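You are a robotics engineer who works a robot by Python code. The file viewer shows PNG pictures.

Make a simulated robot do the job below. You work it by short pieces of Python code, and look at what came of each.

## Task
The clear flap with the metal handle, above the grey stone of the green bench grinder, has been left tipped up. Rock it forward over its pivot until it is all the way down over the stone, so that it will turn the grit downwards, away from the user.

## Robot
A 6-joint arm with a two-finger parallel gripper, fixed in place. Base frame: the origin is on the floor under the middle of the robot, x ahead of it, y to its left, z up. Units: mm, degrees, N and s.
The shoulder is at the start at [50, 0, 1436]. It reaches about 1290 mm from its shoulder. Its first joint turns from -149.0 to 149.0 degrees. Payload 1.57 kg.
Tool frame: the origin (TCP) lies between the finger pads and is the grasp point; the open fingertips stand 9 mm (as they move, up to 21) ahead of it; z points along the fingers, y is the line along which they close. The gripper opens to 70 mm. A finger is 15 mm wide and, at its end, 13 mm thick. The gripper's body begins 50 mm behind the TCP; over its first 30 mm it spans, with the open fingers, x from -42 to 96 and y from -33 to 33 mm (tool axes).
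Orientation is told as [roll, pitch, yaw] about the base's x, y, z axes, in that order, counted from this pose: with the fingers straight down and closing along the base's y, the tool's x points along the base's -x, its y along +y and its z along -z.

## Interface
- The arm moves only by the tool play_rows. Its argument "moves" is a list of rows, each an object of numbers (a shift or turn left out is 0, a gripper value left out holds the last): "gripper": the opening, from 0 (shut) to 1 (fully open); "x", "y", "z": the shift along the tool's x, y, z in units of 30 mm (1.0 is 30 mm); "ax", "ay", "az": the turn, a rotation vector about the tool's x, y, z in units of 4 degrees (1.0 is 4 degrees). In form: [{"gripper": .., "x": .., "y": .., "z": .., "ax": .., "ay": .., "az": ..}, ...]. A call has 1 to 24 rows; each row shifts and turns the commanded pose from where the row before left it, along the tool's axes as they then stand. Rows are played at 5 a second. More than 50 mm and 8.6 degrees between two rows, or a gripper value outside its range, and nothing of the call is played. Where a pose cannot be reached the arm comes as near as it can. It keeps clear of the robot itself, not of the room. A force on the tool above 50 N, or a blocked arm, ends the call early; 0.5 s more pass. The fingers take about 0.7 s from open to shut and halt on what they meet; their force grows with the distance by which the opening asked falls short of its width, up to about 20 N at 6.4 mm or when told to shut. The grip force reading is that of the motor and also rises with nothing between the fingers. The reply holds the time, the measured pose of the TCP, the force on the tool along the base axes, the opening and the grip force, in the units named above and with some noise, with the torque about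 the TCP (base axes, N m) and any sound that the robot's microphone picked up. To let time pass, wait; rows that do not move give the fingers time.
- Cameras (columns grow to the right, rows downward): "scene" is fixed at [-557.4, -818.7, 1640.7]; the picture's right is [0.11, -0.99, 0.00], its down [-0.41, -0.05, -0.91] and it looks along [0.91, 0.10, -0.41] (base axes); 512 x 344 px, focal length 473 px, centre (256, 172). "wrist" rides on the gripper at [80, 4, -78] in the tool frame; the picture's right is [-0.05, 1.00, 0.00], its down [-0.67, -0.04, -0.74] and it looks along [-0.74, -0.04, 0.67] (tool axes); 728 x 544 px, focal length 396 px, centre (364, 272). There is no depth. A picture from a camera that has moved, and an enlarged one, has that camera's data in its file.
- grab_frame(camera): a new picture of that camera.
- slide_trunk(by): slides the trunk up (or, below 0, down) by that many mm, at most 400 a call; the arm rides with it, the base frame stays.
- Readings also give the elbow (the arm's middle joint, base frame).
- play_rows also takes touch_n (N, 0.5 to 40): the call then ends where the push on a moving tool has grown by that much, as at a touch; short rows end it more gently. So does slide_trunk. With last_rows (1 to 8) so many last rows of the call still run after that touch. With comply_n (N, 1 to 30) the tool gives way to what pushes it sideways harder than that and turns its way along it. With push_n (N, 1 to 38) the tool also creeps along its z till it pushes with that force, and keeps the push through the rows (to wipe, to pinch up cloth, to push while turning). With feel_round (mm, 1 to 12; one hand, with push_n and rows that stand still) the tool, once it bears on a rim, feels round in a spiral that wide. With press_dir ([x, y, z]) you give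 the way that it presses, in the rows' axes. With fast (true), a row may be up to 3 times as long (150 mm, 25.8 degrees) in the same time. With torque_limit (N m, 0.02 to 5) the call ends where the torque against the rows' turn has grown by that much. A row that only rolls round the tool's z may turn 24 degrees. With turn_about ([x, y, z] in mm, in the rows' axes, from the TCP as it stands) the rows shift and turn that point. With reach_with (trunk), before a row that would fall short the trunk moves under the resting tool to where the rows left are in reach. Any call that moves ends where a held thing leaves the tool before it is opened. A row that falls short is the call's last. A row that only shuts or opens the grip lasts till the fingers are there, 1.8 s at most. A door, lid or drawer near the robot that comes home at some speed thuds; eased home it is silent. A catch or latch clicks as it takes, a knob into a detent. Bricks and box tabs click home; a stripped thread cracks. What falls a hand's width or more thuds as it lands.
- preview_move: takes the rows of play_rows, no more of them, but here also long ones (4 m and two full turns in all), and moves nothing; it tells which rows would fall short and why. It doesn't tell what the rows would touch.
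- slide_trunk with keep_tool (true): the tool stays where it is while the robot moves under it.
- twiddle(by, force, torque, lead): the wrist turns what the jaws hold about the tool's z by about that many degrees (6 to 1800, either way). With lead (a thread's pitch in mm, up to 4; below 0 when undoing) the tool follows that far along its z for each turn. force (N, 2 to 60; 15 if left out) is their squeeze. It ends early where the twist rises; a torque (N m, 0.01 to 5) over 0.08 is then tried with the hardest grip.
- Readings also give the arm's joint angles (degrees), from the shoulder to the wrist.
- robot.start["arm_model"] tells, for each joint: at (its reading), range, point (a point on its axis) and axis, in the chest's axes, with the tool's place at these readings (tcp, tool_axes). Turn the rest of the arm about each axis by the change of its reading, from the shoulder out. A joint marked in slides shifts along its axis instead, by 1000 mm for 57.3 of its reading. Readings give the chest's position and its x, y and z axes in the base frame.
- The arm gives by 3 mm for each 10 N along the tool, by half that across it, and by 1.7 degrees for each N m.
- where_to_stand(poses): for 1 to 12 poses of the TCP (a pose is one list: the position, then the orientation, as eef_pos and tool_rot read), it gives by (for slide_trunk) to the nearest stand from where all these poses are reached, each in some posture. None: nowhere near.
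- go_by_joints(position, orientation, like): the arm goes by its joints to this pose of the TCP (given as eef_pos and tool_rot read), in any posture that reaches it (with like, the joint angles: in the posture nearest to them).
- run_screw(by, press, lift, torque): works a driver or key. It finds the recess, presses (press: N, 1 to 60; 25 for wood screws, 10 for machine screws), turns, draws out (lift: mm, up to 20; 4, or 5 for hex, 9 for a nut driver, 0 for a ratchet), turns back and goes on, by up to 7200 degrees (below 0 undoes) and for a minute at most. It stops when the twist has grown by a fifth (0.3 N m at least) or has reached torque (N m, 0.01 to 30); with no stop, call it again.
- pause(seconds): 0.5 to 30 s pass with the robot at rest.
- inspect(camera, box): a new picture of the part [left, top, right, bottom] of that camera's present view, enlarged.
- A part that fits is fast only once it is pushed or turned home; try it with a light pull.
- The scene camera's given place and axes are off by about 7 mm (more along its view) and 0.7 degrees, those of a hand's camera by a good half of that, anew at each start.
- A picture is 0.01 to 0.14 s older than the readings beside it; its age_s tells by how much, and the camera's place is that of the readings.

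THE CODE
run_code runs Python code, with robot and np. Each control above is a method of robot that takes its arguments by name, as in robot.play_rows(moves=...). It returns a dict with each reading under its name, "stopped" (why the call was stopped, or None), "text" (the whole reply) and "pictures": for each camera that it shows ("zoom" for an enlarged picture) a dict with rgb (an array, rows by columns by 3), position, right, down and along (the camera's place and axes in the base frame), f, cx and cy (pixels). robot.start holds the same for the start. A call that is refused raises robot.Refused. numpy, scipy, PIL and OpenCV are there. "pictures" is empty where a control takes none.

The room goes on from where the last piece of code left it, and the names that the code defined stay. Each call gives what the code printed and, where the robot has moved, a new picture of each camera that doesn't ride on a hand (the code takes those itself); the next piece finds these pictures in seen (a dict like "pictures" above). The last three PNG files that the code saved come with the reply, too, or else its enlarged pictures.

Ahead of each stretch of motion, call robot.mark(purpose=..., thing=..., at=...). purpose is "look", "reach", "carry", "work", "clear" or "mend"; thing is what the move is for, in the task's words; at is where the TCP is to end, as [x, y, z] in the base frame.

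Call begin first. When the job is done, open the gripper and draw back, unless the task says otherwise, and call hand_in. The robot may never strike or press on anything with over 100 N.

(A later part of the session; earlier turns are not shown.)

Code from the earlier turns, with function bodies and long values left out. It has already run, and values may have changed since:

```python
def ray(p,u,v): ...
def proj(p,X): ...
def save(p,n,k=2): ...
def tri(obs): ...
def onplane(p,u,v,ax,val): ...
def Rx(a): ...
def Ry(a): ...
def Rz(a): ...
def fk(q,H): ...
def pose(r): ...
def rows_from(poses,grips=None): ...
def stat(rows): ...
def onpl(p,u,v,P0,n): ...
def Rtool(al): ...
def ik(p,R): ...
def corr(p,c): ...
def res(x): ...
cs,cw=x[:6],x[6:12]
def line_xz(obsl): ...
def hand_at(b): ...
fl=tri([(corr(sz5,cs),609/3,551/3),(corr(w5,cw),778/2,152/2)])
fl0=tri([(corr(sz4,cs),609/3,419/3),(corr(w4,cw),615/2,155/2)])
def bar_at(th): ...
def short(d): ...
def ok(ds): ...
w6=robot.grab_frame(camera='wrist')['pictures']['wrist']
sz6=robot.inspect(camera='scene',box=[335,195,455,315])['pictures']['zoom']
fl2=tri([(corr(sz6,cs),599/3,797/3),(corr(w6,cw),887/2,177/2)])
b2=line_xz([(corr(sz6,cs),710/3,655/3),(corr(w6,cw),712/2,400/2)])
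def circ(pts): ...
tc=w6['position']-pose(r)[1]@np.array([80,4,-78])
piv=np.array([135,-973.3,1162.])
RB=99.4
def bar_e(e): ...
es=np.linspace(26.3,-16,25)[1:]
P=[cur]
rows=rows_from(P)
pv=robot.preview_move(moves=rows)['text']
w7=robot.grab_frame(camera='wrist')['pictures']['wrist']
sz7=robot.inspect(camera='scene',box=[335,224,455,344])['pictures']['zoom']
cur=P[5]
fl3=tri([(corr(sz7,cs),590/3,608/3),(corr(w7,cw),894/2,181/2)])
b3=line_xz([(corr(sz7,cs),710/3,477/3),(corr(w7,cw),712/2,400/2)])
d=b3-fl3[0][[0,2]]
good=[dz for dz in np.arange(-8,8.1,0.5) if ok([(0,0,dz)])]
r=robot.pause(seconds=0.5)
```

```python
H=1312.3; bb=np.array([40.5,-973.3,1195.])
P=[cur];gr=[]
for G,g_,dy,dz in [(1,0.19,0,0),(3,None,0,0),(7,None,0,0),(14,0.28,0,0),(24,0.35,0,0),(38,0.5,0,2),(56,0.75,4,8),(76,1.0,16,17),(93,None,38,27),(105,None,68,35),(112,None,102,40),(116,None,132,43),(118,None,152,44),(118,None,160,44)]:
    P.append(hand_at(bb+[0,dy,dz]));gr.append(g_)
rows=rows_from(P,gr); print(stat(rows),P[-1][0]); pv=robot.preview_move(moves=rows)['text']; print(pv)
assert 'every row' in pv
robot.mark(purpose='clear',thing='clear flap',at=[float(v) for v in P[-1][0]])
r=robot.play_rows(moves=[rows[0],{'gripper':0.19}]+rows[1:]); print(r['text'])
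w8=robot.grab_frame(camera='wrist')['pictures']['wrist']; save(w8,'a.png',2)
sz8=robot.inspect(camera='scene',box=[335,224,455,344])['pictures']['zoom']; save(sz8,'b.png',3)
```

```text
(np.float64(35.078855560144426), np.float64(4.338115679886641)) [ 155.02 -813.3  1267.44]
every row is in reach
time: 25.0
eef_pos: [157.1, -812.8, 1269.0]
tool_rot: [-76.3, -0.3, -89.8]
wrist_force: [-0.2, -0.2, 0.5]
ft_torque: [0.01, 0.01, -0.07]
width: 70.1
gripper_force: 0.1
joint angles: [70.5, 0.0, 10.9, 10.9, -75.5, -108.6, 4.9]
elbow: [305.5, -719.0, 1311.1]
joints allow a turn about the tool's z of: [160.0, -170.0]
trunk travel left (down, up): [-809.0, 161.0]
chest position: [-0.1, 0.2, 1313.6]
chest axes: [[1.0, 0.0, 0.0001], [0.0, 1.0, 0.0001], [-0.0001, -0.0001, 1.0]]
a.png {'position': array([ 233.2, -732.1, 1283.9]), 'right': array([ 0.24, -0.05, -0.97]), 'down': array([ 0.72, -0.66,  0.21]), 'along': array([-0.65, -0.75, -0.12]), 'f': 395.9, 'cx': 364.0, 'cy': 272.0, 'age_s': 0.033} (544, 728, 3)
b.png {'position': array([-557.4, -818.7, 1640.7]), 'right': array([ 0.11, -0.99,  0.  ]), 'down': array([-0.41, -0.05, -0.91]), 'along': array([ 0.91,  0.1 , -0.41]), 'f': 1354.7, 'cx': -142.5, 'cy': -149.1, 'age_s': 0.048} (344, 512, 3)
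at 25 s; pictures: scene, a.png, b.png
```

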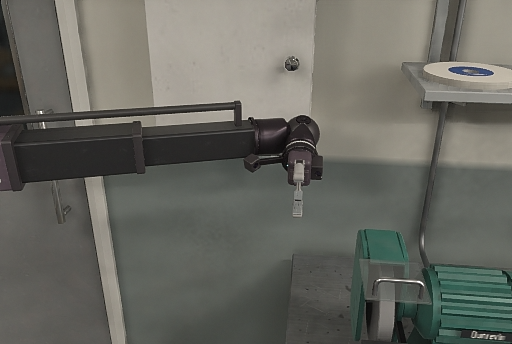

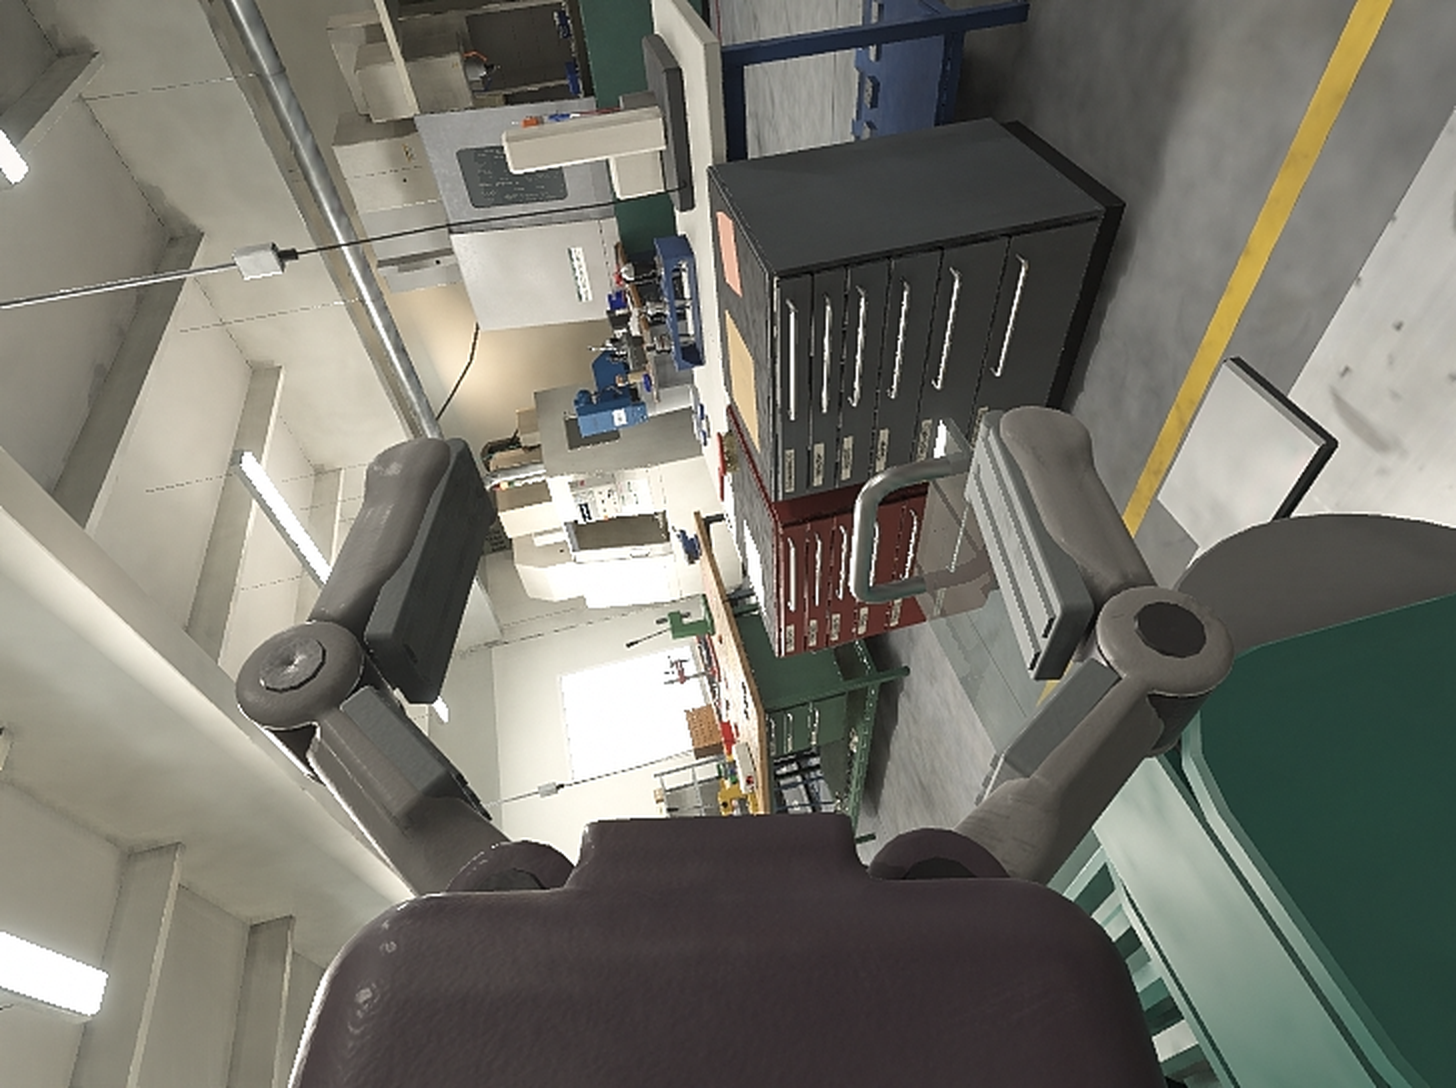

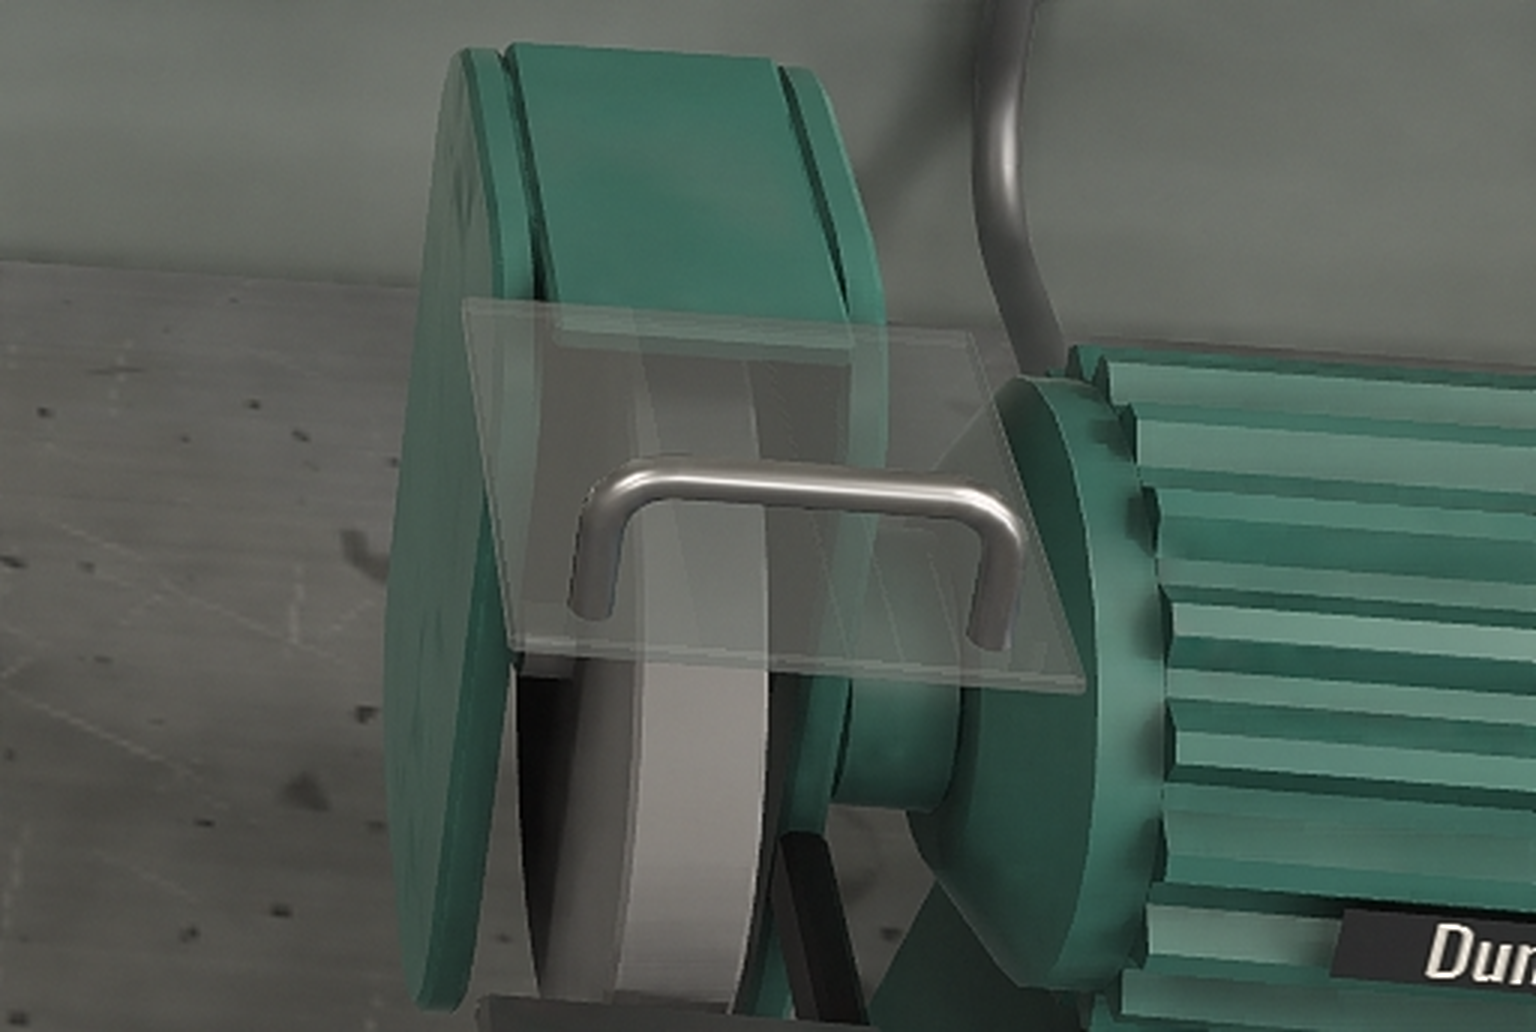

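Request:
hand_in()

```text
Handed in.
```

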